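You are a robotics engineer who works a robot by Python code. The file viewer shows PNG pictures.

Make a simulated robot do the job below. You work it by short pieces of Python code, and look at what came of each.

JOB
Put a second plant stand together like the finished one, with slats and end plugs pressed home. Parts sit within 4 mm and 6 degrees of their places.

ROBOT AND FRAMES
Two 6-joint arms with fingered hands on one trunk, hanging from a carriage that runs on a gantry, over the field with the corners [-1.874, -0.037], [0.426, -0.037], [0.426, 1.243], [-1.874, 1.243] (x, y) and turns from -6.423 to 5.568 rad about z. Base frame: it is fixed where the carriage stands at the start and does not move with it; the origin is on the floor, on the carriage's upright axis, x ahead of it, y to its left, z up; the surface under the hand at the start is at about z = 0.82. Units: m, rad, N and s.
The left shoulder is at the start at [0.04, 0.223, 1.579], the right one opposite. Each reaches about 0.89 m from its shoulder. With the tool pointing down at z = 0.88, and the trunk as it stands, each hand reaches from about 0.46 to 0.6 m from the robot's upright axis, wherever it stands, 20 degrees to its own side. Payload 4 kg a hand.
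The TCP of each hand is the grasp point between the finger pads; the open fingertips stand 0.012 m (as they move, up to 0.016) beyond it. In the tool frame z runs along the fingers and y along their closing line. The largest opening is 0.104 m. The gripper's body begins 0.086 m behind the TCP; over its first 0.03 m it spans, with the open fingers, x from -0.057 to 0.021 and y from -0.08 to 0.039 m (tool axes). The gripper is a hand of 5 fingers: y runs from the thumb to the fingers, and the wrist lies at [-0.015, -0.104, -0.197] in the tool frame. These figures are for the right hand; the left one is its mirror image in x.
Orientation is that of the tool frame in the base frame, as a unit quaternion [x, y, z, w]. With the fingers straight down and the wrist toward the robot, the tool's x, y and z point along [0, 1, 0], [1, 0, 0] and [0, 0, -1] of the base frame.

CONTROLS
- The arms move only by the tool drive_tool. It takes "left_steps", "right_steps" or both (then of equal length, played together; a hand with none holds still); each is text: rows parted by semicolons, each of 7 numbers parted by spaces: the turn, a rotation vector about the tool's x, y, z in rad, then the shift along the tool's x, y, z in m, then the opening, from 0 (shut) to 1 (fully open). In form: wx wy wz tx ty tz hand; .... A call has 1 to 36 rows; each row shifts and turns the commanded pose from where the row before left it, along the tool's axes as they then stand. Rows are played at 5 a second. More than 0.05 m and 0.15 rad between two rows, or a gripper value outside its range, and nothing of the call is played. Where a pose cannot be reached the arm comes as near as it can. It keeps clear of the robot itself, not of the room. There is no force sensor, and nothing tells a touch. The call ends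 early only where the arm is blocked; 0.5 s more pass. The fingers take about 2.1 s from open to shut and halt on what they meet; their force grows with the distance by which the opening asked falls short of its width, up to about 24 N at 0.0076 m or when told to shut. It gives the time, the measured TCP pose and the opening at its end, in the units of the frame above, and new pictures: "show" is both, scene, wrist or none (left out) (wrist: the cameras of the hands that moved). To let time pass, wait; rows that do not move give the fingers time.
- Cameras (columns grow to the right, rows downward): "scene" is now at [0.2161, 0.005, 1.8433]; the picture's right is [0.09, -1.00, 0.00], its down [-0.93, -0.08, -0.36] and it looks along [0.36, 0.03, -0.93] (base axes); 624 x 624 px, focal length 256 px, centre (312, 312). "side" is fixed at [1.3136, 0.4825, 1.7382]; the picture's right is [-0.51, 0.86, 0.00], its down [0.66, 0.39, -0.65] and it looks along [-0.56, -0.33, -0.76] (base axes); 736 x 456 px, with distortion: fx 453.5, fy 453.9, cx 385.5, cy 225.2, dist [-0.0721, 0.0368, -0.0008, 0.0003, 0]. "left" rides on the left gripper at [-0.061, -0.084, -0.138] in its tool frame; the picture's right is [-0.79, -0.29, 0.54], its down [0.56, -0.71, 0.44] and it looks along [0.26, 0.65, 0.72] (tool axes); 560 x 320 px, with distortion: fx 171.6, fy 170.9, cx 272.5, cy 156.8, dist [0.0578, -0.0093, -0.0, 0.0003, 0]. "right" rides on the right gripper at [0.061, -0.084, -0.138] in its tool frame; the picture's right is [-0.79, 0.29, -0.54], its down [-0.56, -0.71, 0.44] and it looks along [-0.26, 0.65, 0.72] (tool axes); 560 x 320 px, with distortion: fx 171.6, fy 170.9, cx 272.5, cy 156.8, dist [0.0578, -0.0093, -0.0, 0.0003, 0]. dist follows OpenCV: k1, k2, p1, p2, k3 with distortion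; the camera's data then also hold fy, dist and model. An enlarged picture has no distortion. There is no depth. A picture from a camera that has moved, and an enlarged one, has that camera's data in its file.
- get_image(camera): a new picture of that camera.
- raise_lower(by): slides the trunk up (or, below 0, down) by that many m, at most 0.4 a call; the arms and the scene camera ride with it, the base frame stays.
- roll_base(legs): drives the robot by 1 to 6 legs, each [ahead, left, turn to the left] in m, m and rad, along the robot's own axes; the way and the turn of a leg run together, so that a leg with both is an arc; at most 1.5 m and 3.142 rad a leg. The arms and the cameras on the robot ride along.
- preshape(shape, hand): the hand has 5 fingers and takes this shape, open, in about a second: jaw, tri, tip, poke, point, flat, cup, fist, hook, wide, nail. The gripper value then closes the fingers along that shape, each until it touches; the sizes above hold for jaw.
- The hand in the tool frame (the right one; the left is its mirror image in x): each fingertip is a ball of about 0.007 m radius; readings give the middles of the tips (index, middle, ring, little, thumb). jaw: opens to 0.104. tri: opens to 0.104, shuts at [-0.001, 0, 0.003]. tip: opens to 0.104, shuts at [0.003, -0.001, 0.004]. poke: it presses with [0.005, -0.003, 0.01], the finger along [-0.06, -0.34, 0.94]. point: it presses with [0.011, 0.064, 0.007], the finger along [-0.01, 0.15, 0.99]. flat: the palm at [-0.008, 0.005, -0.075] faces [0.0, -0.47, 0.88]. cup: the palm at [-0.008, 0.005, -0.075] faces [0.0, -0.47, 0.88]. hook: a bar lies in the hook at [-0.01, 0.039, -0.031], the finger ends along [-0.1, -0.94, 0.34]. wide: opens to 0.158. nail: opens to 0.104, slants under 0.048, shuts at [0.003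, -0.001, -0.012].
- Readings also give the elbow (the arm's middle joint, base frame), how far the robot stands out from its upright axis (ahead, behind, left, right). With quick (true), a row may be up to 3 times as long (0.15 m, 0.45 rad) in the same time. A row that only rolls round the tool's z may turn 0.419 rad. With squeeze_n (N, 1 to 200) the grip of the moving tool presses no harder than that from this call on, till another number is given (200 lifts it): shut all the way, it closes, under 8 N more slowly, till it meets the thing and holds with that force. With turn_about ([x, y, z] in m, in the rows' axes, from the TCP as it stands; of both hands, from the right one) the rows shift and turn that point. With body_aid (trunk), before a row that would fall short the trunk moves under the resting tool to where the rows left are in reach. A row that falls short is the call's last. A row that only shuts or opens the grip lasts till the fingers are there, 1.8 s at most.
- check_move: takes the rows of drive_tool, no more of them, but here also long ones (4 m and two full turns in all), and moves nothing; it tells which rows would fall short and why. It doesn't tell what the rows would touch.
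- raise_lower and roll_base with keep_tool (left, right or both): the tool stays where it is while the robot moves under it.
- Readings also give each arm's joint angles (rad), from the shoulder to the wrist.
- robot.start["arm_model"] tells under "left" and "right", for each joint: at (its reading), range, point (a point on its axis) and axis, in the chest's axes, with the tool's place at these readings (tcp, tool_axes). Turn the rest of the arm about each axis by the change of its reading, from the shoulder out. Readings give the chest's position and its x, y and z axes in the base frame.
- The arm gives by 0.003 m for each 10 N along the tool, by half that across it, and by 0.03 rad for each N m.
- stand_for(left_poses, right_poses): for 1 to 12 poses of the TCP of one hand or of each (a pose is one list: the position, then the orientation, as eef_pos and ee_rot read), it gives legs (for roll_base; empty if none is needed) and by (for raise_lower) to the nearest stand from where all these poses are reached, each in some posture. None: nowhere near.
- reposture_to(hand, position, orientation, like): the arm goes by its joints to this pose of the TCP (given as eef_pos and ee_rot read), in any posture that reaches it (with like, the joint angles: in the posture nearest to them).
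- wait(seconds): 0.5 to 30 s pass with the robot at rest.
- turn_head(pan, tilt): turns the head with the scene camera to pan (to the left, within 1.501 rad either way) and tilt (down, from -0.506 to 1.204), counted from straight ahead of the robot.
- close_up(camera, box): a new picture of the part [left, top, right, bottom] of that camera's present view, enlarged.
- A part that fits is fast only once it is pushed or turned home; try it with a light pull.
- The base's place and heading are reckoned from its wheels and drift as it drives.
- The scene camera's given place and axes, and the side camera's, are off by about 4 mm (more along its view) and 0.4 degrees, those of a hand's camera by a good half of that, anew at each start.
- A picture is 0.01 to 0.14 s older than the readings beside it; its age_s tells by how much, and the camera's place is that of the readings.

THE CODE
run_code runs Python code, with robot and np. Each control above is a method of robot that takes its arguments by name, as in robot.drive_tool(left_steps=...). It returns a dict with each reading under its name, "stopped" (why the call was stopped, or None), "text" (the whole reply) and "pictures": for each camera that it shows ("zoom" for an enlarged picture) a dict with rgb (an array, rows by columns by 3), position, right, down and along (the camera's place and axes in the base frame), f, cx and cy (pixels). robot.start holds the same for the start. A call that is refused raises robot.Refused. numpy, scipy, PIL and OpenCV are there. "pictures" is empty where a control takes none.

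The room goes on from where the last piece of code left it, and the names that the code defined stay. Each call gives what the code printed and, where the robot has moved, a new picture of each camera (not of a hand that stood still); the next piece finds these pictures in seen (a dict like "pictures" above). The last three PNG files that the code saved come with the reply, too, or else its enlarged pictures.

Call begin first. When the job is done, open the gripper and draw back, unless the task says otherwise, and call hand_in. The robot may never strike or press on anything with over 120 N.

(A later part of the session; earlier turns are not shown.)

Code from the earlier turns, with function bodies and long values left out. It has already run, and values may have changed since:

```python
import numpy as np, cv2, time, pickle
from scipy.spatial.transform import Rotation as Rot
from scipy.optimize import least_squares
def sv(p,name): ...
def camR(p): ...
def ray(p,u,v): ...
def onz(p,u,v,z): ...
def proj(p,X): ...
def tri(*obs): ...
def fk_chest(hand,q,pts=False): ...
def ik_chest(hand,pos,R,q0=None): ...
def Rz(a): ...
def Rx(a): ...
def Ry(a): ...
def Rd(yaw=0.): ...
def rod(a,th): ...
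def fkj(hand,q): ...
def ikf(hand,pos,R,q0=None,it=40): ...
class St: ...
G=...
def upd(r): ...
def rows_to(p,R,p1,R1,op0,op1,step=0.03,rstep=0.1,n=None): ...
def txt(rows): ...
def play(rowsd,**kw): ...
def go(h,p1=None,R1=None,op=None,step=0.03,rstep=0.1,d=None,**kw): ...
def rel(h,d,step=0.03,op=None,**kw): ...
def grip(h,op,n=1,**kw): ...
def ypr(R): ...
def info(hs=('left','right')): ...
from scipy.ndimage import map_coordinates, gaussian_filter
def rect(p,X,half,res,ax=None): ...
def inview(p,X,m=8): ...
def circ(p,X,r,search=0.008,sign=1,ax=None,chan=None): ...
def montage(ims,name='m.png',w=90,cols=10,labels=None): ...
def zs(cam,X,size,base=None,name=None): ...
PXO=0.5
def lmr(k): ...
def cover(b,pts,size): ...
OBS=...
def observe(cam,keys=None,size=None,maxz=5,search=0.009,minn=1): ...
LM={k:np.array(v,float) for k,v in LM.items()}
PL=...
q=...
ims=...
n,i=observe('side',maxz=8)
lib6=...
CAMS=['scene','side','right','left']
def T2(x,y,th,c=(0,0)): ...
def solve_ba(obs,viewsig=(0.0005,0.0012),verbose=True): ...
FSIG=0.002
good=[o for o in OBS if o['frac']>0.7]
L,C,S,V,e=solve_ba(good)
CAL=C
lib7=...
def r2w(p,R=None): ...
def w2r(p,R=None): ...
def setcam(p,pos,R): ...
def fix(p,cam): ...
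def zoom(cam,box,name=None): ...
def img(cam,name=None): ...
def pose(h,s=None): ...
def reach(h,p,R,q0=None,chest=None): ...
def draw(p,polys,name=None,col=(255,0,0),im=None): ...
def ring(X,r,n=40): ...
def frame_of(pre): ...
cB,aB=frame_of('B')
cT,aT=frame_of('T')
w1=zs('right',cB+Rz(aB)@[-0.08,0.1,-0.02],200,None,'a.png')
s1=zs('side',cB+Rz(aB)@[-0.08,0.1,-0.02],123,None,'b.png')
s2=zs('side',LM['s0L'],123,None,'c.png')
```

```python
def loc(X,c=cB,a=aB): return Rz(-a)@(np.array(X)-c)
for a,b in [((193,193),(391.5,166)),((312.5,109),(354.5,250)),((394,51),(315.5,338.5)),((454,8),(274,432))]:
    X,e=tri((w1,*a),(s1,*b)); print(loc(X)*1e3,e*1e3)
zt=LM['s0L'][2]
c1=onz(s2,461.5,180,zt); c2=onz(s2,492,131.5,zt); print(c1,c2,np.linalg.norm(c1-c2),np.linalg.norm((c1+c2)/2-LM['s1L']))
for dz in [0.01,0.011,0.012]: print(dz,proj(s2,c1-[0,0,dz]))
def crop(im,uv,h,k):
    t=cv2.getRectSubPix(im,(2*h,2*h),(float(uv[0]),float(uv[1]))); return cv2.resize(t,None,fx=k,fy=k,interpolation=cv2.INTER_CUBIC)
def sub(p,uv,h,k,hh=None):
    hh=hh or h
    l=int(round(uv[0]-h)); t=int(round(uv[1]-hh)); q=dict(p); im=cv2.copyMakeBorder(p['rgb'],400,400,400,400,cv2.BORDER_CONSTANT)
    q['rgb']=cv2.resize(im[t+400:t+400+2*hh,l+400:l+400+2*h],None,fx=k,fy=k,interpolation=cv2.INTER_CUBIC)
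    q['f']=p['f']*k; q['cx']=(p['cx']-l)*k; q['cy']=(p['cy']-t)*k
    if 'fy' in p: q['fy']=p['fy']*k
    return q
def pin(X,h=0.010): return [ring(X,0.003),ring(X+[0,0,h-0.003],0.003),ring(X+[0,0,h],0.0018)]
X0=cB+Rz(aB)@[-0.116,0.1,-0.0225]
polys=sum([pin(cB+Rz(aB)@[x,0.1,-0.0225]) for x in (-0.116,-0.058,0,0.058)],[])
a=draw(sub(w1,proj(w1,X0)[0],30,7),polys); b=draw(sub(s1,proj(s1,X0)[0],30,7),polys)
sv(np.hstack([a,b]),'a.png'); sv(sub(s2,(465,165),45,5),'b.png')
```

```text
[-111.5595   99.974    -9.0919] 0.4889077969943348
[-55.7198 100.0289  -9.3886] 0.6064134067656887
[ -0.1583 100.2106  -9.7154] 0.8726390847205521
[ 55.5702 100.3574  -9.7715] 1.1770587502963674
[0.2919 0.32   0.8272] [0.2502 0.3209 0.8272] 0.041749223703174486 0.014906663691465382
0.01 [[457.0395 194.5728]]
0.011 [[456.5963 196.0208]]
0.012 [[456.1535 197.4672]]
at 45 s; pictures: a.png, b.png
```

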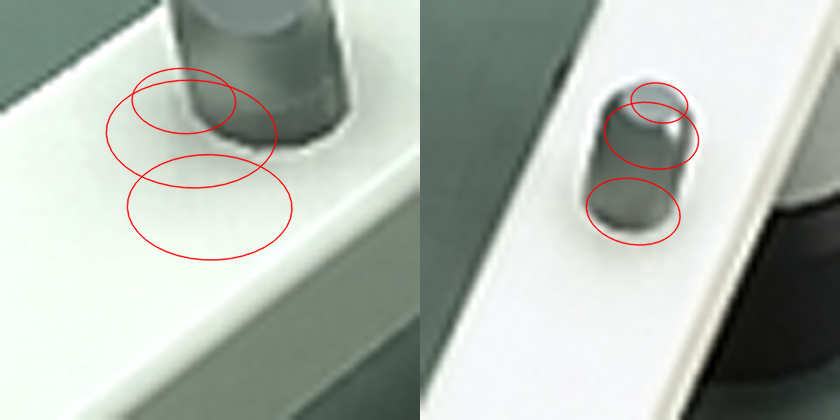

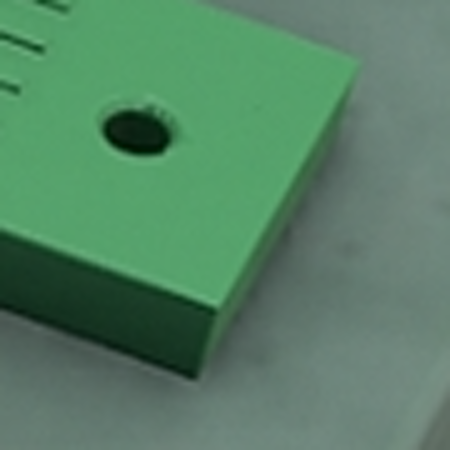

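```python
go('right',[0.35,0.19,0.93],Rd(0.0))
upd(robot.preshape(shape='tri',hand='right'))
for o in [1,0.7,0.6,0.5,0.4,0.3,0.2,0.1]:
    r=grip('right',o); print(o,r['right_opening'],r['right_fingertips'],r['t'])
grip('right',0.4)
p,R=pose('right')
s1=zs('side',p+[0,0,0.02],123,None,'b.png'); w1=zs('right',p,200,None,'a.png')
polys=sum([pin(cB+Rz(aB)@[x,0.1,-0.019],0.0096) for x in (-0.112,-0.056,0,0.056)],[])
s3=zs('side',cB+Rz(aB)@[-0.112,0.1,-0.019],123)
draw(sub(s3,proj(s3,cB+Rz(aB)@[-0.112,0.1,-0.015])[0],25,7),polys,'c.png');
```

```text
1 0.1041 [[0.0105, 0.0586, 0.0025], [-0.011, 0.0592, 0.0041], [-0.0253, -0.0085, -0.0544], [-0.0417, -0.0108, -0.0605], [-0.0003, -0.06, 0.0025]] 48.2
0.7 0.0712 [[0.0088, 0.0431, 0.0044], [-0.0092, 0.0435, 0.0042], [-0.0259, -0.0067, -0.0545], [-0.0425, -0.01, -0.0621], [0.0001, -0.0436, 0.003]] 49.7
0.6 0.0609 [[0.0087, 0.0374, 0.0037], [-0.0099, 0.0381, 0.0041], [-0.0257, -0.0076, -0.0559], [-0.0425, -0.01, -0.0621], [0.0002, -0.038, 0.0031]] 50.5
0.5 0.0517 [[0.0092, 0.0334, 0.0039], [-0.0107, 0.0328, 0.0034], [-0.0266, -0.0072, -0.0549], [-0.042, -0.0104, -0.0617], [-0.0005, -0.0339, 0.0031]] 51.6
0.4 0.0414 [[0.0082, 0.0283, 0.004], [-0.0098, 0.028, 0.0044], [-0.0258, -0.0067, -0.0565], [-0.042, -0.0098, -0.0617], [0.0003, -0.0288, 0.003]] 52.7
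0.3 0.0297 [[0.0068, 0.0219, 0.004], [-0.0101, 0.022, 0.0041], [-0.0258, -0.0067, -0.0565], [-0.042, -0.0098, -0.0617], [-0.0007, -0.0207, 0.0027]] 53.8
0.2 0.021 [[0.0064, 0.0186, 0.0028], [-0.0099, 0.0167, 0.0043], [-0.0266, -0.0074, -0.0548], [-0.0418, -0.0099, -0.0606], [-0.0003, -0.0183, 0.0027]] 54.9
0.1 0.0128 [[0.0075, 0.0123, 0.0037], [-0.0103, 0.0127, 0.0042], [-0.0266, -0.0074, -0.0548], [-0.0425, -0.0099, -0.0617], [-0.0006, -0.0135, 0.0018]] 56.0
at 57 s; pictures: scene, right, side, b.png, a.png, c.png
```

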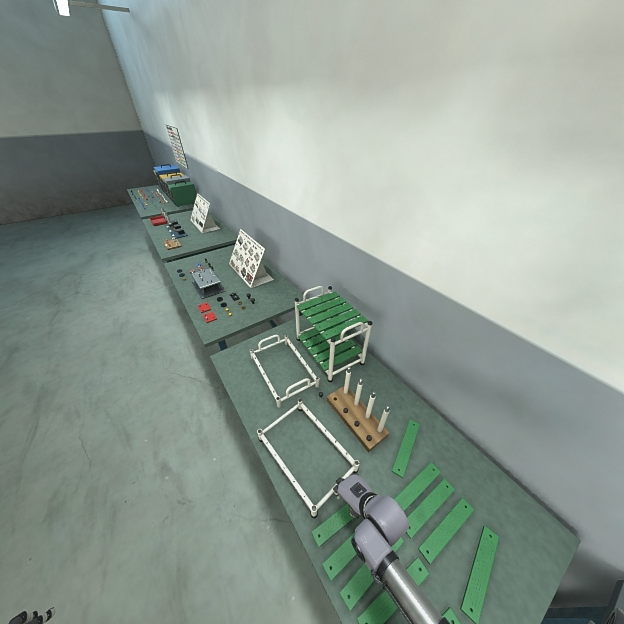

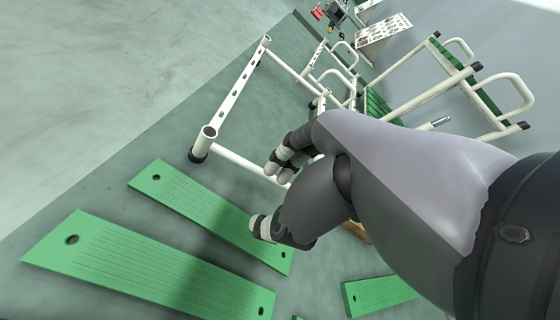

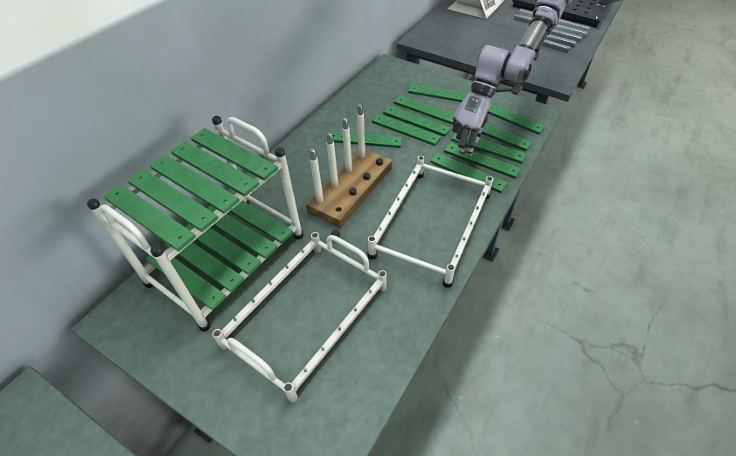

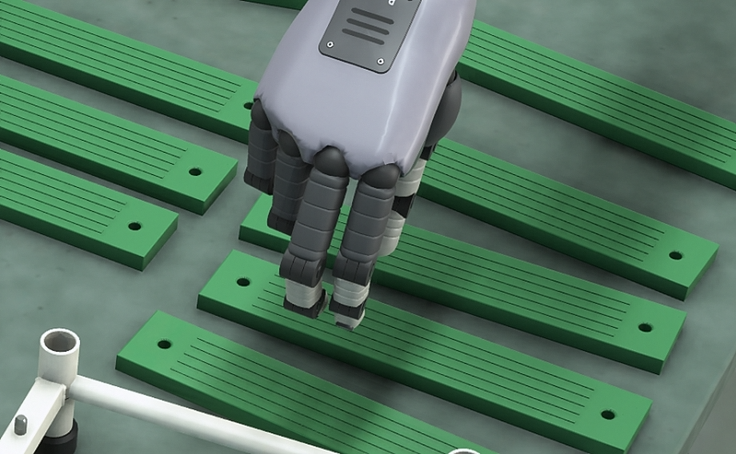

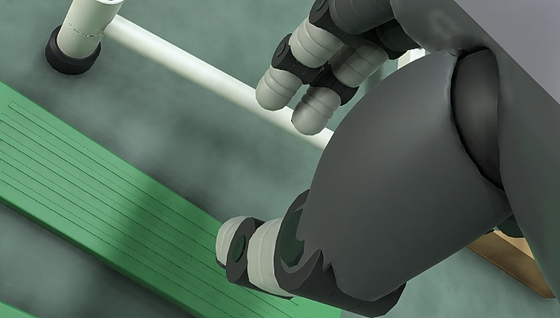

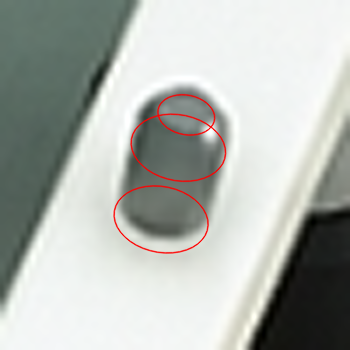

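```python
lib8 = r'''
ZT=0.8172
def goto(h,p1,R1=None,op=None,tol=0.0005,rtol=0.004,n=3,v=False,**kw):
    p1=np.array(p1,float)
    if R1 is None: R1=pose(h)[1]
    for i in range(n+1):
        p,R=pose(h); e=p1-p; er=Rot.from_matrix(R1@R.T).as_rotvec()
        if v and i: print('  err',(e*1e3).round(1),er.round(4))
        if i==n or (i and np.linalg.norm(e)<tol and np.linalg.norm(er)<rtol): break
        r=go(h,p1,R1,op,**kw)
        if r.get('stopped') or 'short by' in r['text']:
            print([l for l in r['text'].split('\n') if 'short' in l or 'block' in l]); return False
    return True
def slat_pose(k):
    a,b=LM[k+'L'],LM[k+'R']; d=a-b; return (a+b)/2,np.arctan2(-d[0],d[1])
def tips(h):
    p,R=pose(h); return p+np.array(G.s[h+'_fingertips'])@R.T
'''
open('/workdir/lib8.py','w').write(lib8); exec(lib8)
upd(robot.turn_head(pan=-0.5,tilt=1.2))
c,a=slat_pose('s0'); print(c,np.degrees(a))
Rg=Rd(a)@Rx(-0.015)
print((Rg@[0,-0.028,0.003])[2],(Rg@[0,0.028,0.004])[2])
grip('right',0.55)
goto('right',[c[0],c[1],0.86],Rg,v=True)
goto('right',[c[0],c[1],0.832],Rg,v=True,step=0.01)
print(tips('right'))
s1=zs('side',c,123,None,'b.png'); w1=zs('right',c,200,None,'a.png')
```

```text
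[0.3438 0.1916 0.8272] -3.077872200752978
-0.003419646756505264 -0.0035795657582602504
  err [-0.1 -0.8 -0.1] [-0.0059  0.0078 -0.0001]
  err [0.1 0.5 0.3] [-0.0005 -0.0037  0.0013]
  err [ 0.6 -0.4 -1.1] [-0.0005 -0.0037  0.0013]
  err [-2.6  0.6  0.1] [ 0.0026  0.0047 -0.0086]
  err [ 0.2 -0.5 -1. ] [ 0.0039  0.0033 -0.0001]
  err [-0.  -0.8 -0.5] [ 0.0009 -0.0051 -0.0001]
[[0.3806 0.1998 0.8293]
 [0.3798 0.1814 0.8283]
 [0.3345 0.1663 0.8873]
 [0.331  0.1506 0.8941]
 [0.3077 0.1941 0.8292]]
at 63 s; pictures: scene, right, side, b.png, a.png
```

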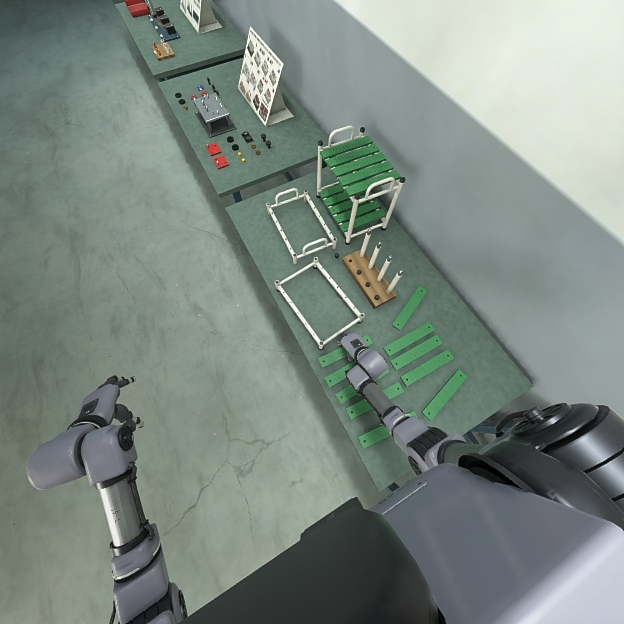

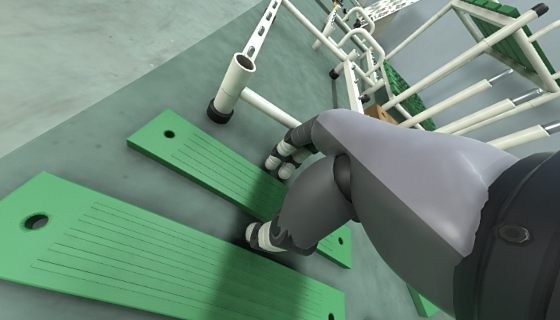

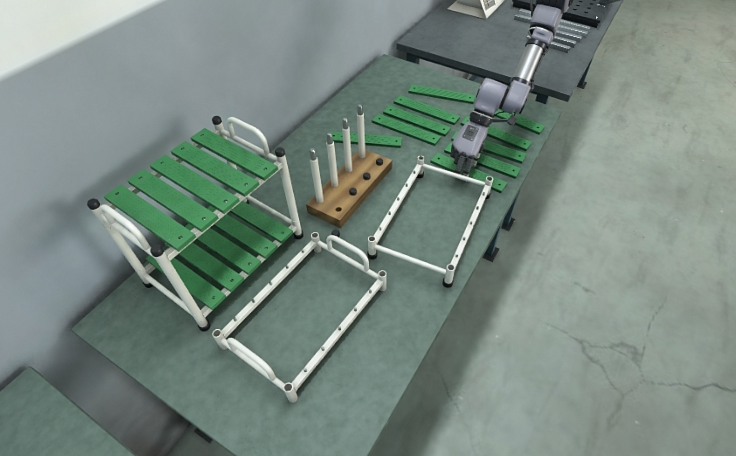

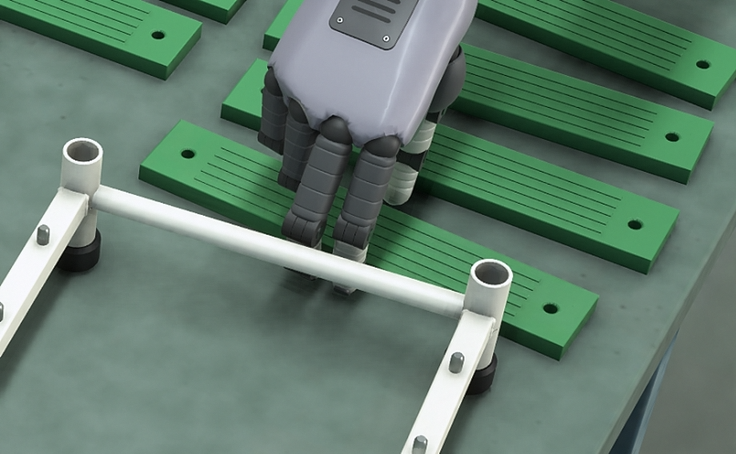

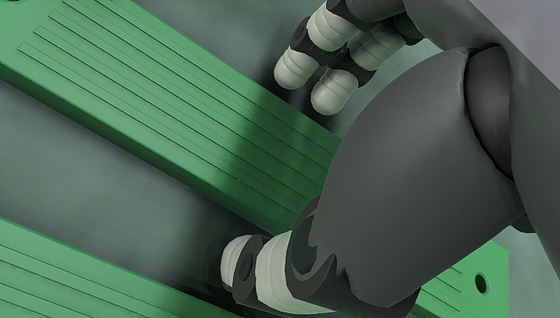

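```python
grip('right',0.47)
go('right',[c[0],c[1],0.828],Rg,step=0.01); info('right'); print(tips('right')[[0,1,4]])
r=grip('right',0.0,squeeze_n=20); info('right'); print(tips('right')[[0,1,4]])
r=rel('right',[0,0,0.03],step=0.008); info('right'); print(G.s['right_fingertips'])
p,R=pose('right')
s1=zs('side',p,123,None,'b.png'); w1=zs('right',p,260,None,'a.png')
```

```text
right [0.346  0.1923 0.8327] ypr [-3.07 -0.56  0.1 ] open 0.0516 tri q [-0.18 -0.03  0.    1.08 -0.22 -0.25  0.23]
base [-0.0002, 0.4508, -0.002] chest [0.0014, 0.4504, 1.5798] head [-0.499, 1.197] t 64.7
[[0.3787 0.1983 0.8287]
 [0.376  0.1807 0.8293]
 [0.3093 0.1949 0.8287]]
right [0.343  0.1928 0.832 ] ypr [-2.91 -0.16  0.  ] open 0.0478 tri q [-0.18 -0.03  0.    1.08 -0.21 -0.26  0.22]
base [-0.0002, 0.4508, -0.002] chest [0.001, 0.4504, 1.5797] head [-0.499, 1.197] t 70.0
[[0.3751 0.1993 0.8296]
 [0.3732 0.1811 0.8275]
 [0.3124 0.1949 0.8283]]
right [0.3414 0.1921 0.8563] ypr [-3.16 -0.57  0.1 ] open 0.049 tri q [-0.24 -0.03  0.    1.25 -0.16 -0.35  0.17]
base [-0.0002, 0.4508, -0.002] chest [0.0005, 0.4514, 1.5795] head [-0.499, 1.197] t 71.3
[[0.0082, 0.0325, 0.0039], [-0.0092, 0.032, 0.004], [-0.0256, -0.0069, -0.0562], [-0.0425, -0.0099, -0.0617], [0.0009, -0.0319, 0.0029]]
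at 72 s; pictures: scene, right, side, b.png, a.png
```

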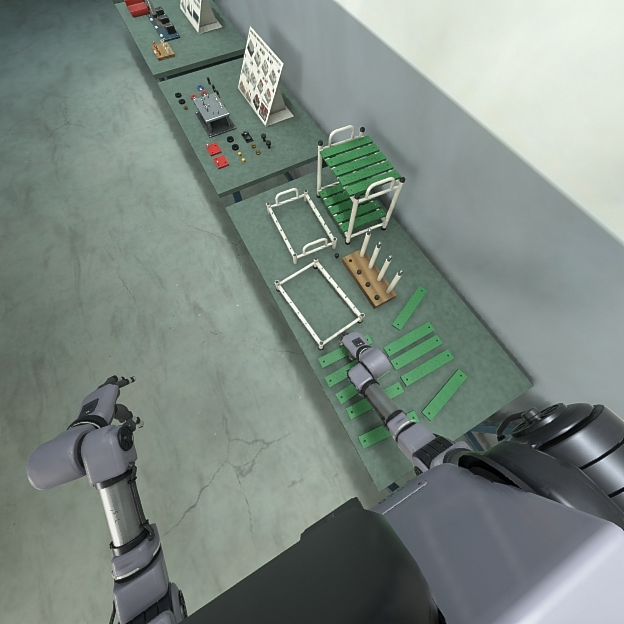

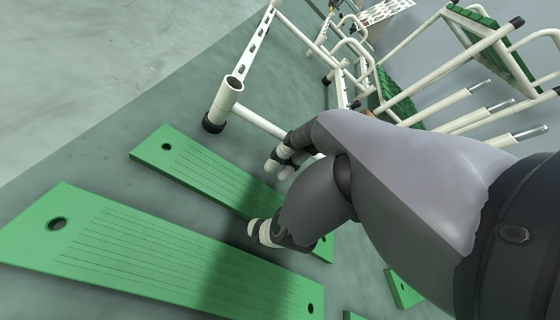

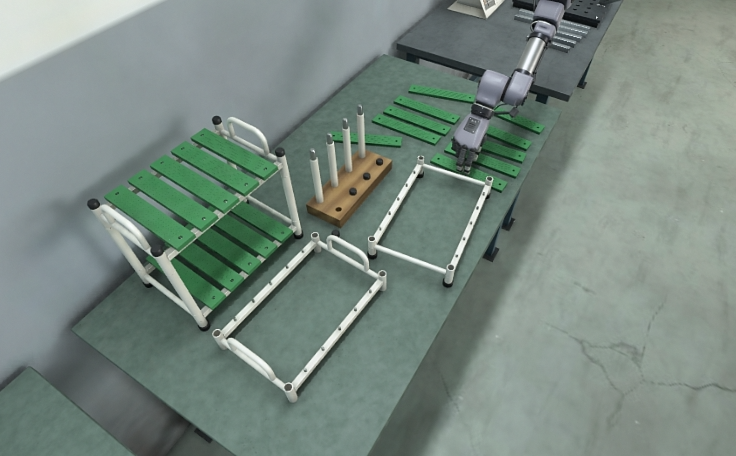

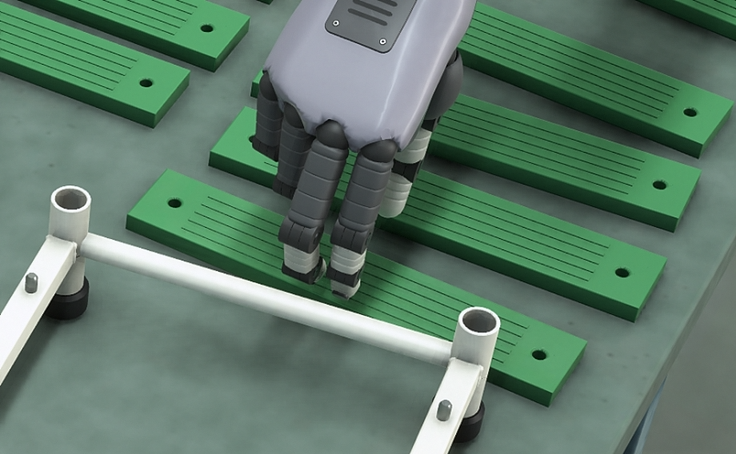

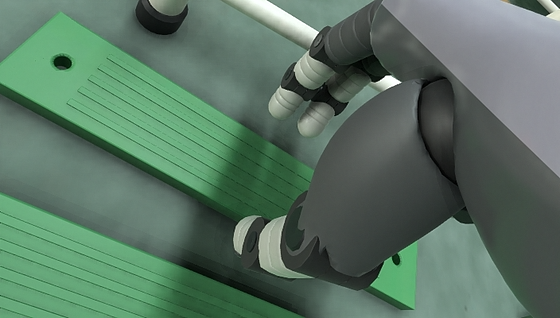

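```python
lib6b=lib6.replace("(z-z.mean())/0.0001","(z-0.830)/0.0001")
exec(lib6b); open('/workdir/lib6.py','w').write(lib6b)
L,C,S,V,e=solve_ba(good)
for k in ['Bfl','Bfr','Bnl','Bnr','Tfl','Tfr','Tnl','Tnr','s0L','s0R','s9R']: print(k,L[k])
print([round(np.linalg.norm(L['s%dL'%i]-L['s%dR'%i]),4) for i in range(10)])
LM.update(L); CAL=C; G.off=S[1].copy(); ZT=0.82
pickle.dump(dict(LM=LM,CAL=CAL,OBS=OBS),open('/workdir/cal.pkl','wb'))
cB,aB=frame_of('B'); cT,aT=frame_of('T')
def sphere(p,X,r):
    d=np.array(X)-p['position']; d/=np.linalg.norm(d); e1=np.cross(d,[0.1,0.2,1]); e1/=np.linalg.norm(e1); e2=np.cross(d,e1)
    t=np.linspace(0,2*np.pi,40); return X+r*(np.cos(t)[:,None]*e1+np.sin(t)[:,None]*e2)
p,R=pose('right'); T=tips('right')[[0,1,4]]
s1=zs('side',p,123); w1=zs('right',p,200)
draw(w1,[sphere(w1,x,0.007) for x in T],'a.png'); draw(sub(s1,proj(s1,p)[0],90,3),[sphere(s1,x,0.007) for x in T],'b.png');
```

```text
scene t [ 1.6723  0.9319 -2.237 ] r [0.0402 0.0618 0.0301] f -0.0009247425694734339 med mm 0.092 89
side t [-0.9385 -4.1472  0.234 ] r [-0.1266 -0.0107 -0.2279] f -0.0003884592311261077 med mm 0.048 48
right t [ 0.4084 -2.1108  2.8996] r [-0.0727  0.0081  0.1595] f -0.00024373929979806786 med mm 0.052 71
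left t [ 1.8902 -0.012  -1.0962] r [-0.125  -0.0956 -0.0784] f 0.0004075533663591887 med mm 0.059 37
stands [[ 0.      0.      0.    ]
 [-0.0006  0.0015  0.    ]]
view rms t [0.5156 0.3999 0.5585] r [0.001  0.0009 0.0003] cost 63.545944077074985
Bfl [0.723  0.307  0.8904]
Bfr [0.7446 0.1082 0.8904]
Bnl [0.405  0.2725 0.8904]
Bnr [0.4266 0.0738 0.8903]
Tfl [1.1315 0.1578 0.8807]
Tfr [ 1.119  -0.0417  0.8808]
Tnl [0.8122 0.178  0.8805]
Tnr [ 0.7997 -0.0215  0.8806]
s0L [0.3492 0.2915 0.83  ]
s0R [0.3385 0.0919 0.83  ]
s9R [ 0.0456 -0.1487  0.83  ]
[np.float64(0.1999), np.float64(0.1999), np.float64(0.2), np.float64(0.1999), np.float64(0.1998), np.float64(0.2002), np.float64(0.1999), np.float64(0.2), np.float64(0.1999), np.float64(0.1999)]
at 75 s; pictures: a.png, b.png
```

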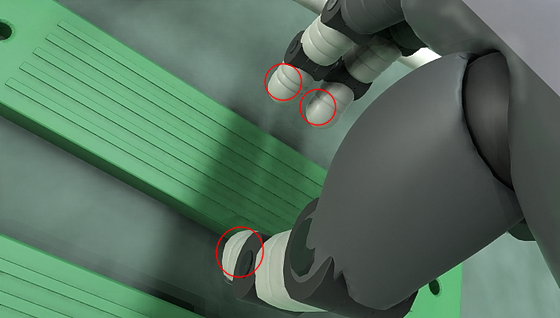

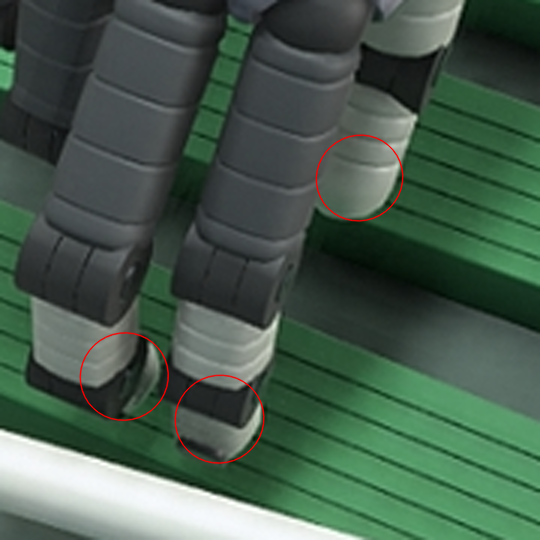

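```python
grip('right',0.5); info('right')
c,a=slat_pose('s0'); Rg=Rd(a)@Rx(-0.015)
goto('right',[c[0],c[1],0.838],Rg,v=True,step=0.01,n=2)
goto('right',[c[0],c[1],0.8325],Rg,v=True,step=0.01,n=2)
print(tips('right')[[0,1,4]])
r=grip('right',0.0,squeeze_n=200); info('right'); print(tips('right')[[0,1,4]])
w0=zs('right',c,150,None,'c.png')
r=rel('right',[0,0,0.016],step=0.008); info('right'); print(G.s['right_fingertips'])
p,R=pose('right')
s1=zs('side',p,123,None,'b.png'); w1=zs('right',p,260,None,'a.png')
```

```text
right [0.3414 0.1919 0.8559] ypr [-3.16 -0.49  0.01] open 0.0505 tri q [-0.24 -0.03  0.    1.24 -0.16 -0.35  0.17]
base [-0.0002, 0.4508, -0.002] chest [0.0005, 0.4514, 1.5795] head [-0.499, 1.197] t 77.0
  err [ 0.3 -0.2 -0.1] [0.0039 0.0033 0.0015]
  err [-0.6  1.1 -0.2] [-0.0045  0.0063 -0.    ]
  err [ 0.8 -1.2  0.7] [-0.002  -0.0079  0.    ]
  err [0.9 0.5 0.1] [ 0.0023 -0.0037  0.0015]
[[0.3767 0.1974 0.8286]
 [0.3753 0.1788 0.8286]
 [0.3088 0.1936 0.8289]]
right [0.3429 0.191  0.8322] ypr [-3.16 -0.74 -0.22] open 0.0338 tri q [-0.19 -0.03  0.    1.08 -0.24 -0.24  0.25]
base [-0.0002, 0.4508, -0.002] chest [0.0005, 0.4515, 1.5795] head [-0.499, 1.197] t 81.5
[[0.3663 0.1976 0.8285]
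 [0.3655 0.1799 0.8285]
 [0.3153 0.1913 0.8288]]
right [0.3419 0.1912 0.8466] ypr [-3.   -0.9  -0.22] open 0.0327 tri q [-0.22 -0.03  0.    1.18 -0.19 -0.3   0.2 ]
base [-0.0002, 0.4508, -0.002] chest [0.0005, 0.4514, 1.5795] head [-0.499, 1.197] t 82.6
[[0.0079, 0.023, 0.004], [-0.0098, 0.0232, 0.004], [-0.027, -0.0049, -0.0646], [-0.0426, -0.008, -0.0699], [-0.0012, -0.0276, 0.0031]]
at 83 s; pictures: scene, right, side, c.png, b.png, a.png
```

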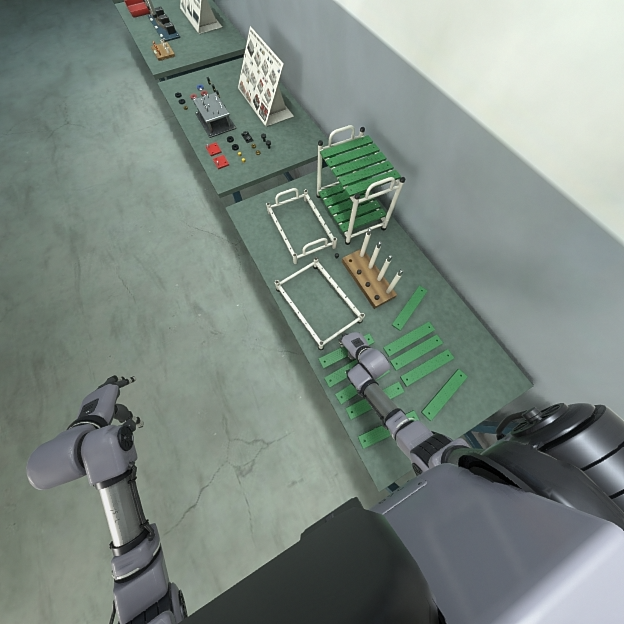

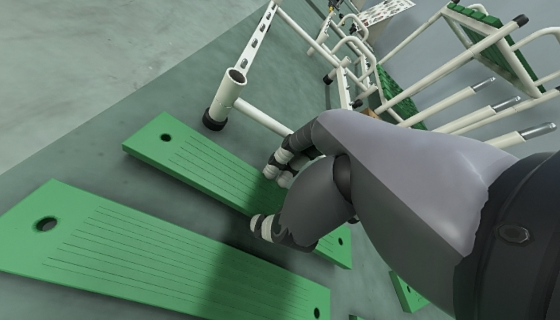

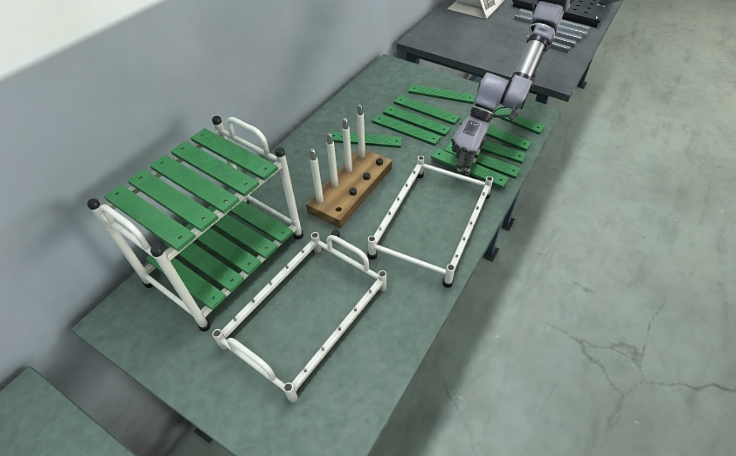

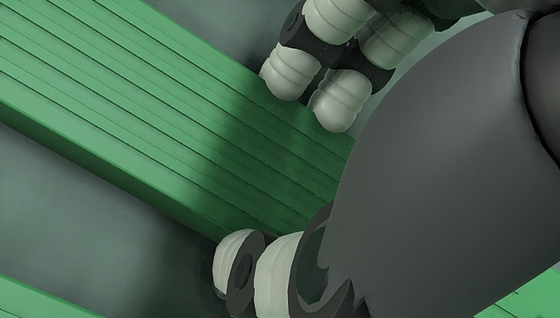

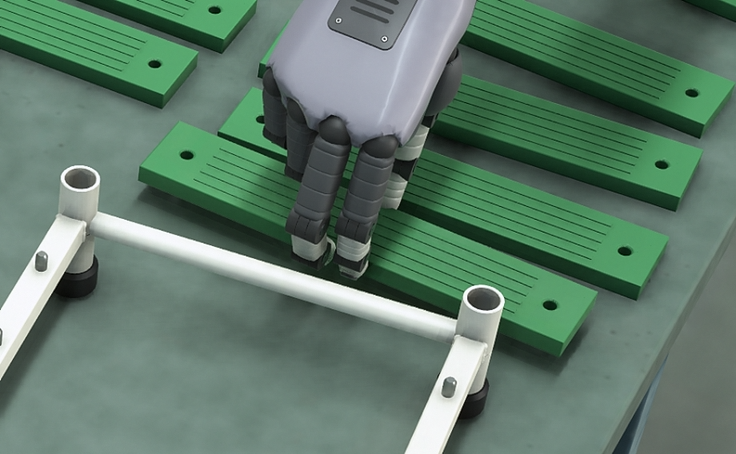

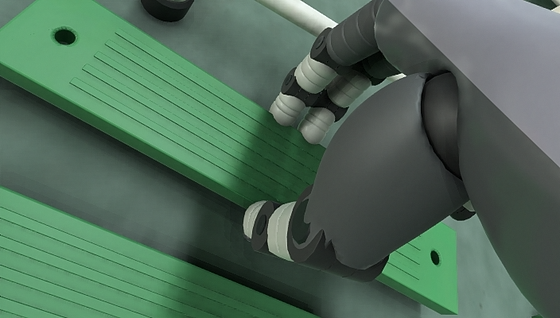

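```python
rel('right',[-0.01,0,0.08],step=0.015); info('right')
for yaw,pit in [(-1.6,0),(-2.0,0),(-2.0,0.3),(-2.3,0.3),(-1.6,0.5)]:
    R=Rd(yaw)@Rx(-pit); 
    q,e,mg=reach('left',[0.35,0.7,1.05],R); print(yaw,pit,q.round(2),round(e,4),round(mg,2),R@[0.26,0.65,0.72])
```

```text
right [0.3332 0.1915 0.9274] ypr [-3.   -0.9  -0.22] open 0.0329 tri q [-0.38 -0.05  0.    1.62 -0.11 -0.58  0.09]
base [-0.0002, 0.4508, -0.002] chest [0.0005, 0.4514, 1.5795] head [-0.499, 1.197] t 84.1
-1.6 0 [-0.07  0.28  0.    1.86  0.94 -1.71 -1.4 ] 0.0 0.3 [ 0.2409 -0.6573 -0.72  ]
-2.0 0 [ 0.06  0.2   0.    1.74  0.86 -1.99 -1.75] 0.0 0.02 [-0.0341 -0.6992 -0.72  ]
-2.0 0.3 [ 0.14  0.32  0.    1.51  1.24 -1.98 -1.77] 0.0 0.03 [-0.1105 -0.8663 -0.4958]
-2.3 0.3 [ 0.26  0.22  0.    1.38  1.03 -2.01 -2.02] 0.0642 0.0 [-0.3616 -0.795  -0.4958]
-1.6 0.5 [-0.01  0.49  0.    1.51  1.63 -1.6  -1.65] 0.0 0.41 [ 0.2332 -0.9228 -0.3202]
at 84 s; pictures: scene, right, side
```

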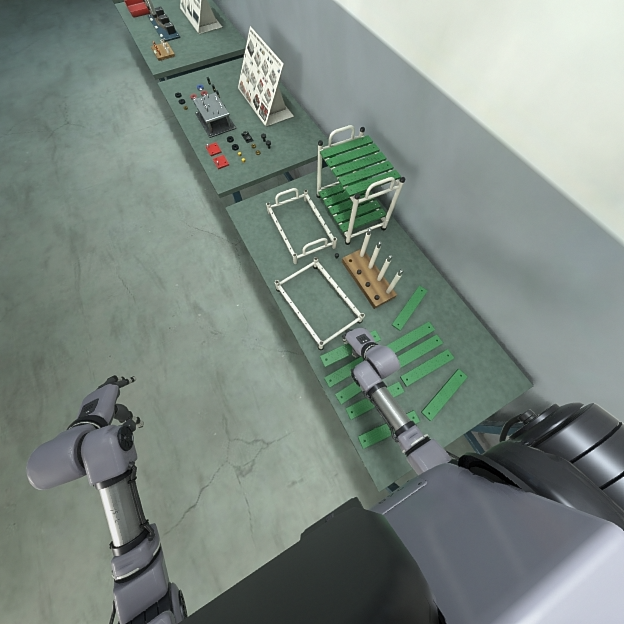

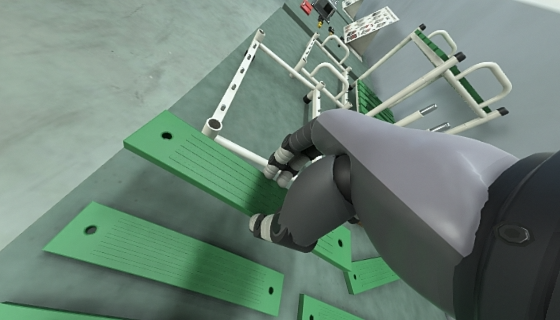

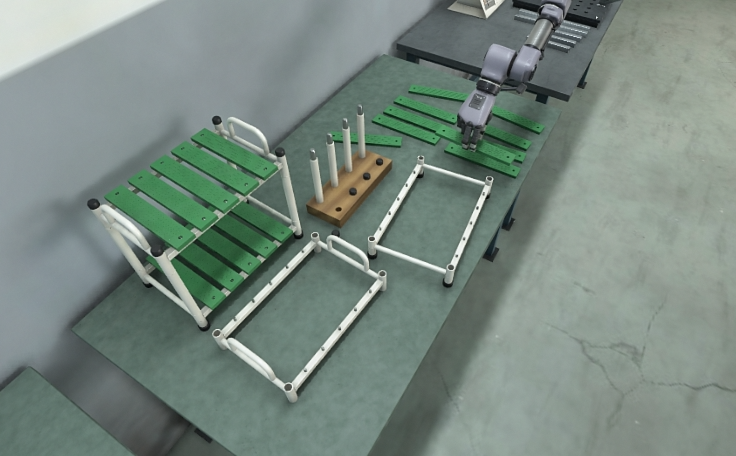

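```python
go('left',[0.35,0.74,1.08],Rd(-1.0),step=0.04,rstep=0.14)
r=go('left',[0.35,0.7,1.05],Rd(-1.75)@Rx(-0.6),step=0.04,rstep=0.14); info('left')
pl=img('left')
draw(pl,[np.array([[0,0.45,z] for z in np.linspace(0.9,1.6,8)])]+[ring([0,0.45,z],0.1) for z in (1.0,1.1,1.2,1.3,1.4)],'a.png');
```

```text
left [0.3497 0.6978 1.0509] ypr [-100.32  -34.58   -0.03] open 0.1038 jaw q [ 0.13  0.44  0.    1.31  1.65 -1.81 -1.78]
base [-0.0002, 0.4508, -0.002] chest [0.0004, 0.4515, 1.5796] head [-0.499, 1.197] t 88.1
at 88 s; pictures: scene, left, side, a.png
```

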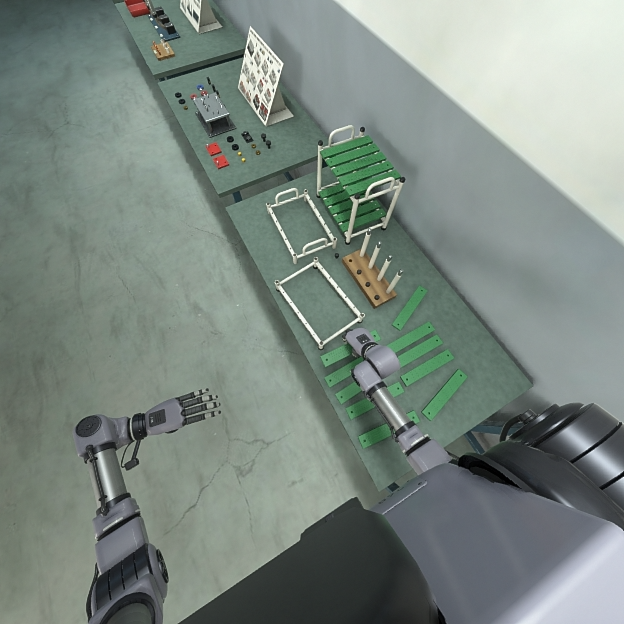

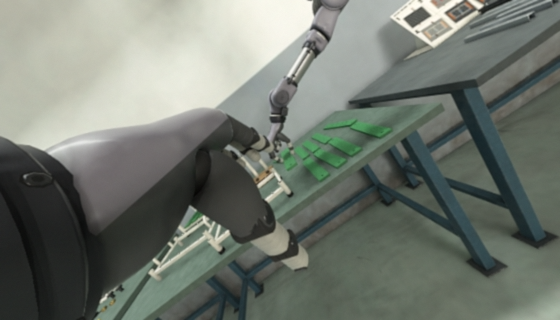

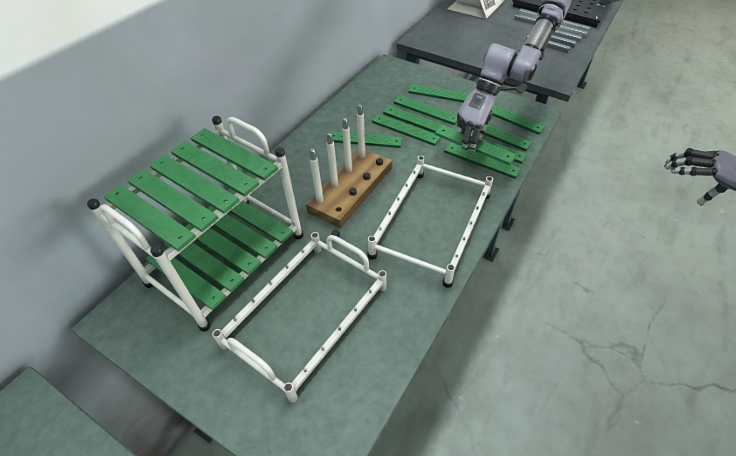

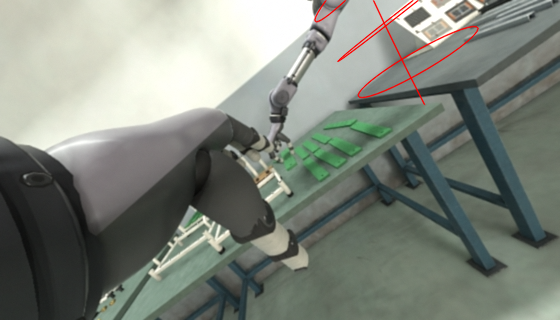

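```python
lib9 = r'''
def chestw():
    C=np.array(G.s['chest axes'],float).T; c=np.array(G.s['chest position'],float); c,C=r2w(c,C); return c,np.arctan2(C[1,0],C[0,0])
def drive_to(x,y,th=None,z=None,**kw):
    c,h=chestw(); th=h if th is None else th
    if z is not None and z-c[2]>0.005: upd(robot.raise_lower(by=float(z-c[2]),**kw))
    d=Rz(-h)@np.array([x-c[0],y-c[1],0])
    if np.hypot(d[0],d[1])>0.004 or abs(th-h)>0.01:
        if abs(th-h)<0.05: legs=[[float(d[0]),float(d[1]),float(th-h)]]
        else: legs=[[float(d[0]),float(d[1]),0.],[0.,0.,float(th-h)]]
        r=upd(robot.roll_base(legs=legs,**kw)); G.stand+=1
        for l in r['text'].split('\n'):
            if 'bump' in l or 'cut' in l or 'short' in l: print(l)
    if z is not None and z-c[2]<-0.005: upd(robot.raise_lower(by=float(z-c[2]),**kw))
def look_at(X):
    c,h=chestw(); d=Rz(-h)@(np.array(X)-c-[0,0,0.3])
    upd(robot.turn_head(pan=float(np.clip(np.arctan2(d[1],d[0]),-1.45,1.45)),tilt=float(min(1.2,np.arctan2(-d[2],np.hypot(d[0],d[1])-0.1)))))
def detect(cam,pts,size=None,search=0.006,maxz=4,b=None,minfrac=0.7,rad=None):
    size=size or {'scene':110,'side':130}.get(cam,160)
    b=b or img(cam); out={}
    for box,ks in cover(b,pts,size)[:maxz]:
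        p=zoom(cam,box)
        for k in ks:
            c=circ(p,pts[k],rad or lmr(k),search); c['p']=p
            if c['ok'] and c['frac']>=minfrac and inview(p,c['X'],6): out[k]=c
    return out
def localize(keys,cam='scene',search=0.008,size=None,maxz=3,v=True):
    D=detect(cam,{k:LM[k] for k in keys},search=search,size=size,maxz=maxz)
    if len(D)<2: print('localize: only',list(D)); return D
    A=np.array([D[k]['X'][:2] for k in D]); B=np.array([LM[k][:2] for k in D]); m=A.mean(0)
    f=least_squares(lambda x:np.r_[((A-m)@Rz(x[2])[:2,:2].T+m+x[:2]-B).ravel()/0.0003,x[2]/0.01],[0,0,0],loss='soft_l1')
    Q=Rz(f.x[2])[:2,:2]; G.off=np.r_[Q@(G.off[:2]-m)+m+f.x[:2],G.off[2]+f.x[2]]
    if v: print('localize',list(D),'shift mm',(f.x[:2]*1e3).round(1),'rot %.4f'%f.x[2],'res max %.2f'%(np.abs(f.fun[:-1]).max()*0.3),'off',G.off)
    return D
BK=['Bnr','Bnl','Bfr','Bfl']; TK=['Tnr','Tnl','Tfr','Tfl']
'''
open('/workdir/lib9.py','w').write(lib9); exec(lib9)
go('left',[0.35,0.76,1.08],Rd(-0.8),step=0.04,rstep=0.14)
go('left',[0.25,0.82,1.05],Rd(0),step=0.04,rstep=0.14)
rel('right',[0.02,0,0.09],step=0.02)
drive_to(0.24,0.46,0,z=1.51); info()
look_at([0.65,0.2,0.88])
D=localize(BK+TK)
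p,R=pose('right')
inh={'sL':p+R@[0.1,-0.002,0.002],'sR':p+R@[-0.1,-0.002,0.002]}
DD={cam:detect(cam,inh) for cam in ('scene','side','right')}
ims=[]
for k in inh:
    ob=[(DD[c][k]['p'],*DD[c][k]['uv']) for c in DD if k in DD[c]]; ims+=[DD[c][k]['im'] for c in DD if k in DD[c]]
    X,e=tri(*ob); print(k,[c for c in DD if k in DD[c]],X,e*1e3,R.T@(X-p)*1e3)
montage(ims,w=130)
```

```text
left [0.4897 0.8266 0.9801] ypr [-0.32 -0.24  0.24] open 0.1038 jaw q [-0.8   0.52  0.    2.12  0.09 -0.65  0.44]
right [0.5922 0.1967 0.9491] ypr [-3.   -0.9  -0.22] open 0.0321 tri q [-0.39 -0.06  0.    1.94 -0.09 -0.88  0.04]
base [0.2419, 0.4566, -0.004] chest [0.2408, 0.4568, 1.509] head [-0.499, 1.197] t 96.6
localize ['Bfr', 'Tnr', 'Tnl', 'Tfr', 'Tfl', 'Bnr', 'Bnl', 'Bfl'] shift mm [ 0.1 -0.5] rot 0.0000 res max 0.64 off [-0.0006  0.001   0.    ]
sL ['scene', 'side', 'right'] [0.5957 0.298  0.9446] 0.29479421576190534 [101.8382  -2.0152   3.7526]
sR ['side', 'right'] [0.5846 0.0988 0.9477] 0.2868342037820535 [-97.6672  -2.6445   1.4173]
at 98 s; pictures: scene, right, left, side, m.png
```

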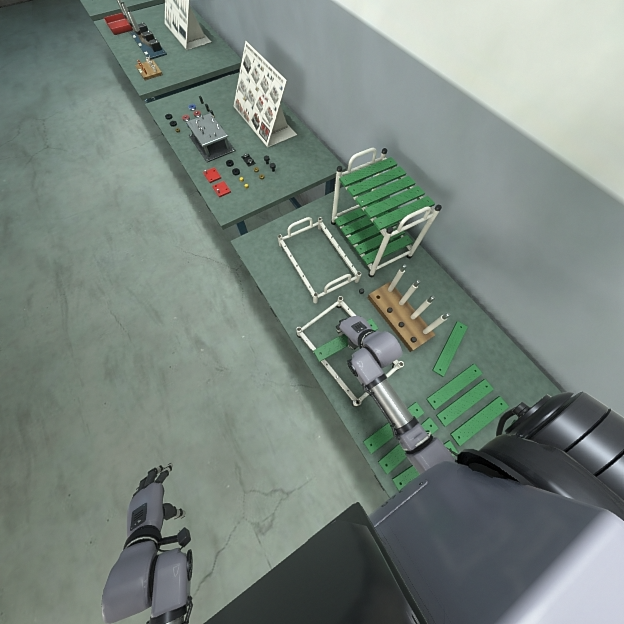

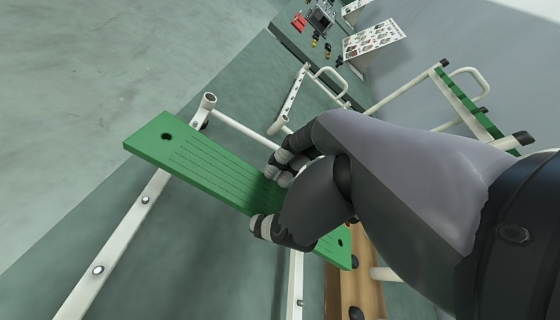

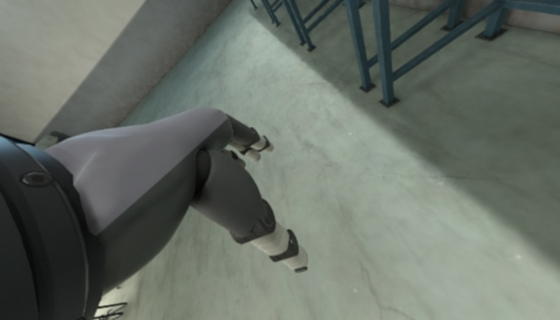

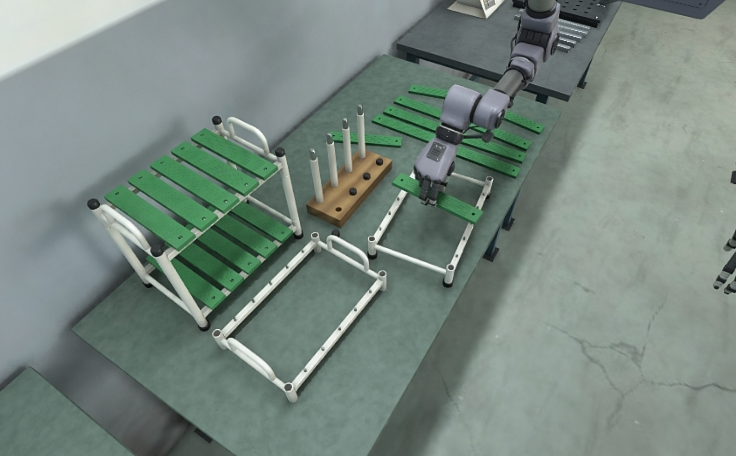

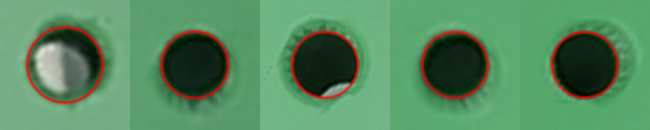

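```python
lib10 = r'''
SL,SW,STH,HC=0.115,0.021,0.010,0.0008
def slat_edges(c,R,p,xmin=0.05):
    # sample points (slat frame: x along, y across, z up, origin top centre) on the visible outline edges
    cam=R.T@(p['position']-c); out=[]
    xs=np.r_[np.linspace(-SL+0.003,-xmin,14),np.linspace(xmin,SL-0.003,14)]; ys=np.linspace(-SW+0.003,SW-0.003,10)
    for s in (1,-1):
        out+=[((x,s*SW,0),(1,0,0)) for x in xs]+[((s*SL,y,0),(0,1,0)) for y in ys]
        if s*cam[1]>SW+0.15*cam[2]: out+=[((x,s*SW,-STH),(1,0,0)) for x in xs]
        if s*cam[0]>SL+0.15*cam[2]: out+=[((s*SL,y,-STH),(0,1,0)) for y in ys]
    return np.array([o[0] for o in out],float),np.array([o[1] for o in out],float)
def edge_search(p,X,Tn,rng_m,minstr=3.0):
    if 'blur' not in p: p['blur']=np.dstack([gaussian_filter(p['rgb'][...,i].astype(np.float32),0.8) for i in range(3)])
    uv=proj(p,X); t=proj(p,X+1e-4*Tn)-uv; t/=np.linalg.norm(t,axis=1,keepdims=True); n=np.c_[-t[:,1],t[:,0]]
    dep=(X-p['position'])@p['along']; mpp=dep/p['f']; rg=np.maximum(rng_m/mpp,2.0)
    s=np.linspace(-1,1,41)[None]*rg[:,None]; H,W=p['rgb'].shape[:2]
    pr=0
    for o in (-2,0,2):
        P=uv[:,None]+s[...,None]*n[:,None]+o*t[:,None]-PXO
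        pr=pr+np.stack([map_coordinates(p['blur'][...,i],[P[...,1],P[...,0]],order=1,mode='nearest') for i in range(3)],-1)/3
    g=np.linalg.norm(np.gradient(pr,axis=1),axis=2)/(rg[:,None]/20)
    j=g.argmax(1); st=g.max(1); w=np.clip(g-0.7*st[:,None],0,None)*(np.abs(s-s[np.arange(len(j)),j][:,None])<2.0)
    d=(w*s).sum(1)/(w.sum(1)+1e-9)
    ok=(j>0)&(j<40)&(st>minstr)&(uv[:,0]>6)&(uv[:,0]<W-6)&(uv[:,1]>6)&(uv[:,1]<H-6)&(dep>0.03)
    return uv+d[:,None]*n,n,ok,mpp,pr
def fit_slat(c,R,pics,holes=(),rngs=(0.002,0.0012,0.0008),wts=None,prior=(0.005,0.05)):
    c=np.array(c,float); c0=c.copy(); R00=R.copy()
    for rg in rngs:
        data=[]
        for p in pics:
            P,T=slat_edges(c,R,p); uv,n,ok,mpp,pr=edge_search(p,c+P@R.T,T@R.T,rg)
            gr=lambda a:(a[:,1]>1.25*a[:,0]+5)&(a[:,1]>1.15*a[:,2])
            ok&=gr(pr[:,0])|gr(pr[:,-1])
            data.append((p,P[ok],uv[ok],n[ok],mpp[ok]))
        def res(x):
            R2=Rot.from_rotvec(x[3:6]).as_matrix()@R; c2=c+x[:3]; out=[(c2-c0)/prior[0],Rot.from_matrix(R2@R00.T).as_rotvec()/prior[1]]
            for p,P,uv,n,mpp in data:
                if len(P): out.append(((proj(p,c2+P@R2.T)-uv)*n).sum(1)*mpp/0.00025)
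            for p,sg,uv in holes:
                X=c2+R2@[sg*0.1,0,-HC]; out.append((proj(p,X)[0]-uv)*((X-p['position'])@p['along'])/p['f']/0.00012)
            return np.concatenate(out)
        f=least_squares(res,np.zeros(6),loss='cauchy',f_scale=1.5,x_scale=[1e-3]*3+[1e-2]*3)
        c=c+f.x[:3]; R=Rot.from_rotvec(f.x[3:6]).as_matrix()@R
    return c,R,float(np.median(np.abs(f.fun[6:]))*0.25) if len(f.fun)>6 else 9,[len(d[1]) for d in data]
def slat_polys(c,R):
    q=np.array([[1,1],[1,-1],[-1,-1],[-1,1],[1,1]])*[SL,SW]
    return [c+np.c_[q,np.zeros(5)]@R.T,c+np.c_[q,np.full(5,-STH)]@R.T]+[c+ring([s*0.1,0,-HC],0.0037)@R.T for s in (1,-1)]
def slatR(yaw): return Rz(yaw+np.pi/2)
def slat_ypr(R): return Rot.from_matrix(R@slatR(0).T).as_euler('ZYX',degrees=True)
'''
open('/workdir/lib10.py','w').write(lib10); exec(lib10)
p,R=pose('right')
XL,XR=[tri(*[(DD[c][k]['p'],*DD[c][k]['uv']) for c in DD if k in DD[c]])[0] for k in ('sL','sR')]
ex=(XL-XR)/np.linalg.norm(XL-XR); ey=np.cross([0,0,1],ex); ey/=np.linalg.norm(ey); Rs=np.c_[ex,ey,np.cross(ex,ey)]; cs=(XL+XR)/2+[0,0,0.0008]
pw=[DD['right'][k]['p'] for k in ('sL','sR')]; ps=[DD['side']['sL']['p']]; pc=[DD['scene']['sL']['p']]
for nm,pics in [('wrist',pw),('side',ps),('all',pw+ps+pc)]:
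    c1,R1,m,n=fit_slat(cs,Rs,pics); print(nm,(c1-cs)*1e3,slat_ypr(R1),m,n)
    print('   holes from edges',(c1+R1@[0.1,0,0]-XL)*1e3,(c1+R1@[-0.1,0,0]-XR)*1e3)
draw(pw[0],slat_polys(c1,R1),'a.png'); draw(pw[1],slat_polys(c1,R1),'b.png'); draw(ps[0],slat_polys(c1,R1),'c.png');
```

```text
wrist [-0.3194  0.518   0.6833] [-3.2516  0.6707 -1.0571] 0.14950486102408278 [45, 34]
   holes from edges [-0.2208  0.7478  1.1837] [-0.418   0.2882  1.7828]
side [2.4567 1.2636 2.6372] [-3.0927 -0.5477 -0.8623] 0.08354709204719975 [111]
   holes from edges [2.3147 1.5124 3.4776] [2.5987 1.0148 3.3969]
all [0.0806 0.4902 0.0118] [-3.12   -0.211  -0.8792] 0.16228760271670037 [45, 26, 109, 67]
   holes from edges [-0.0226  0.7365  0.8225] [0.1839 0.244  0.8011]
at 98 s; pictures: a.png, b.png, c.png
```

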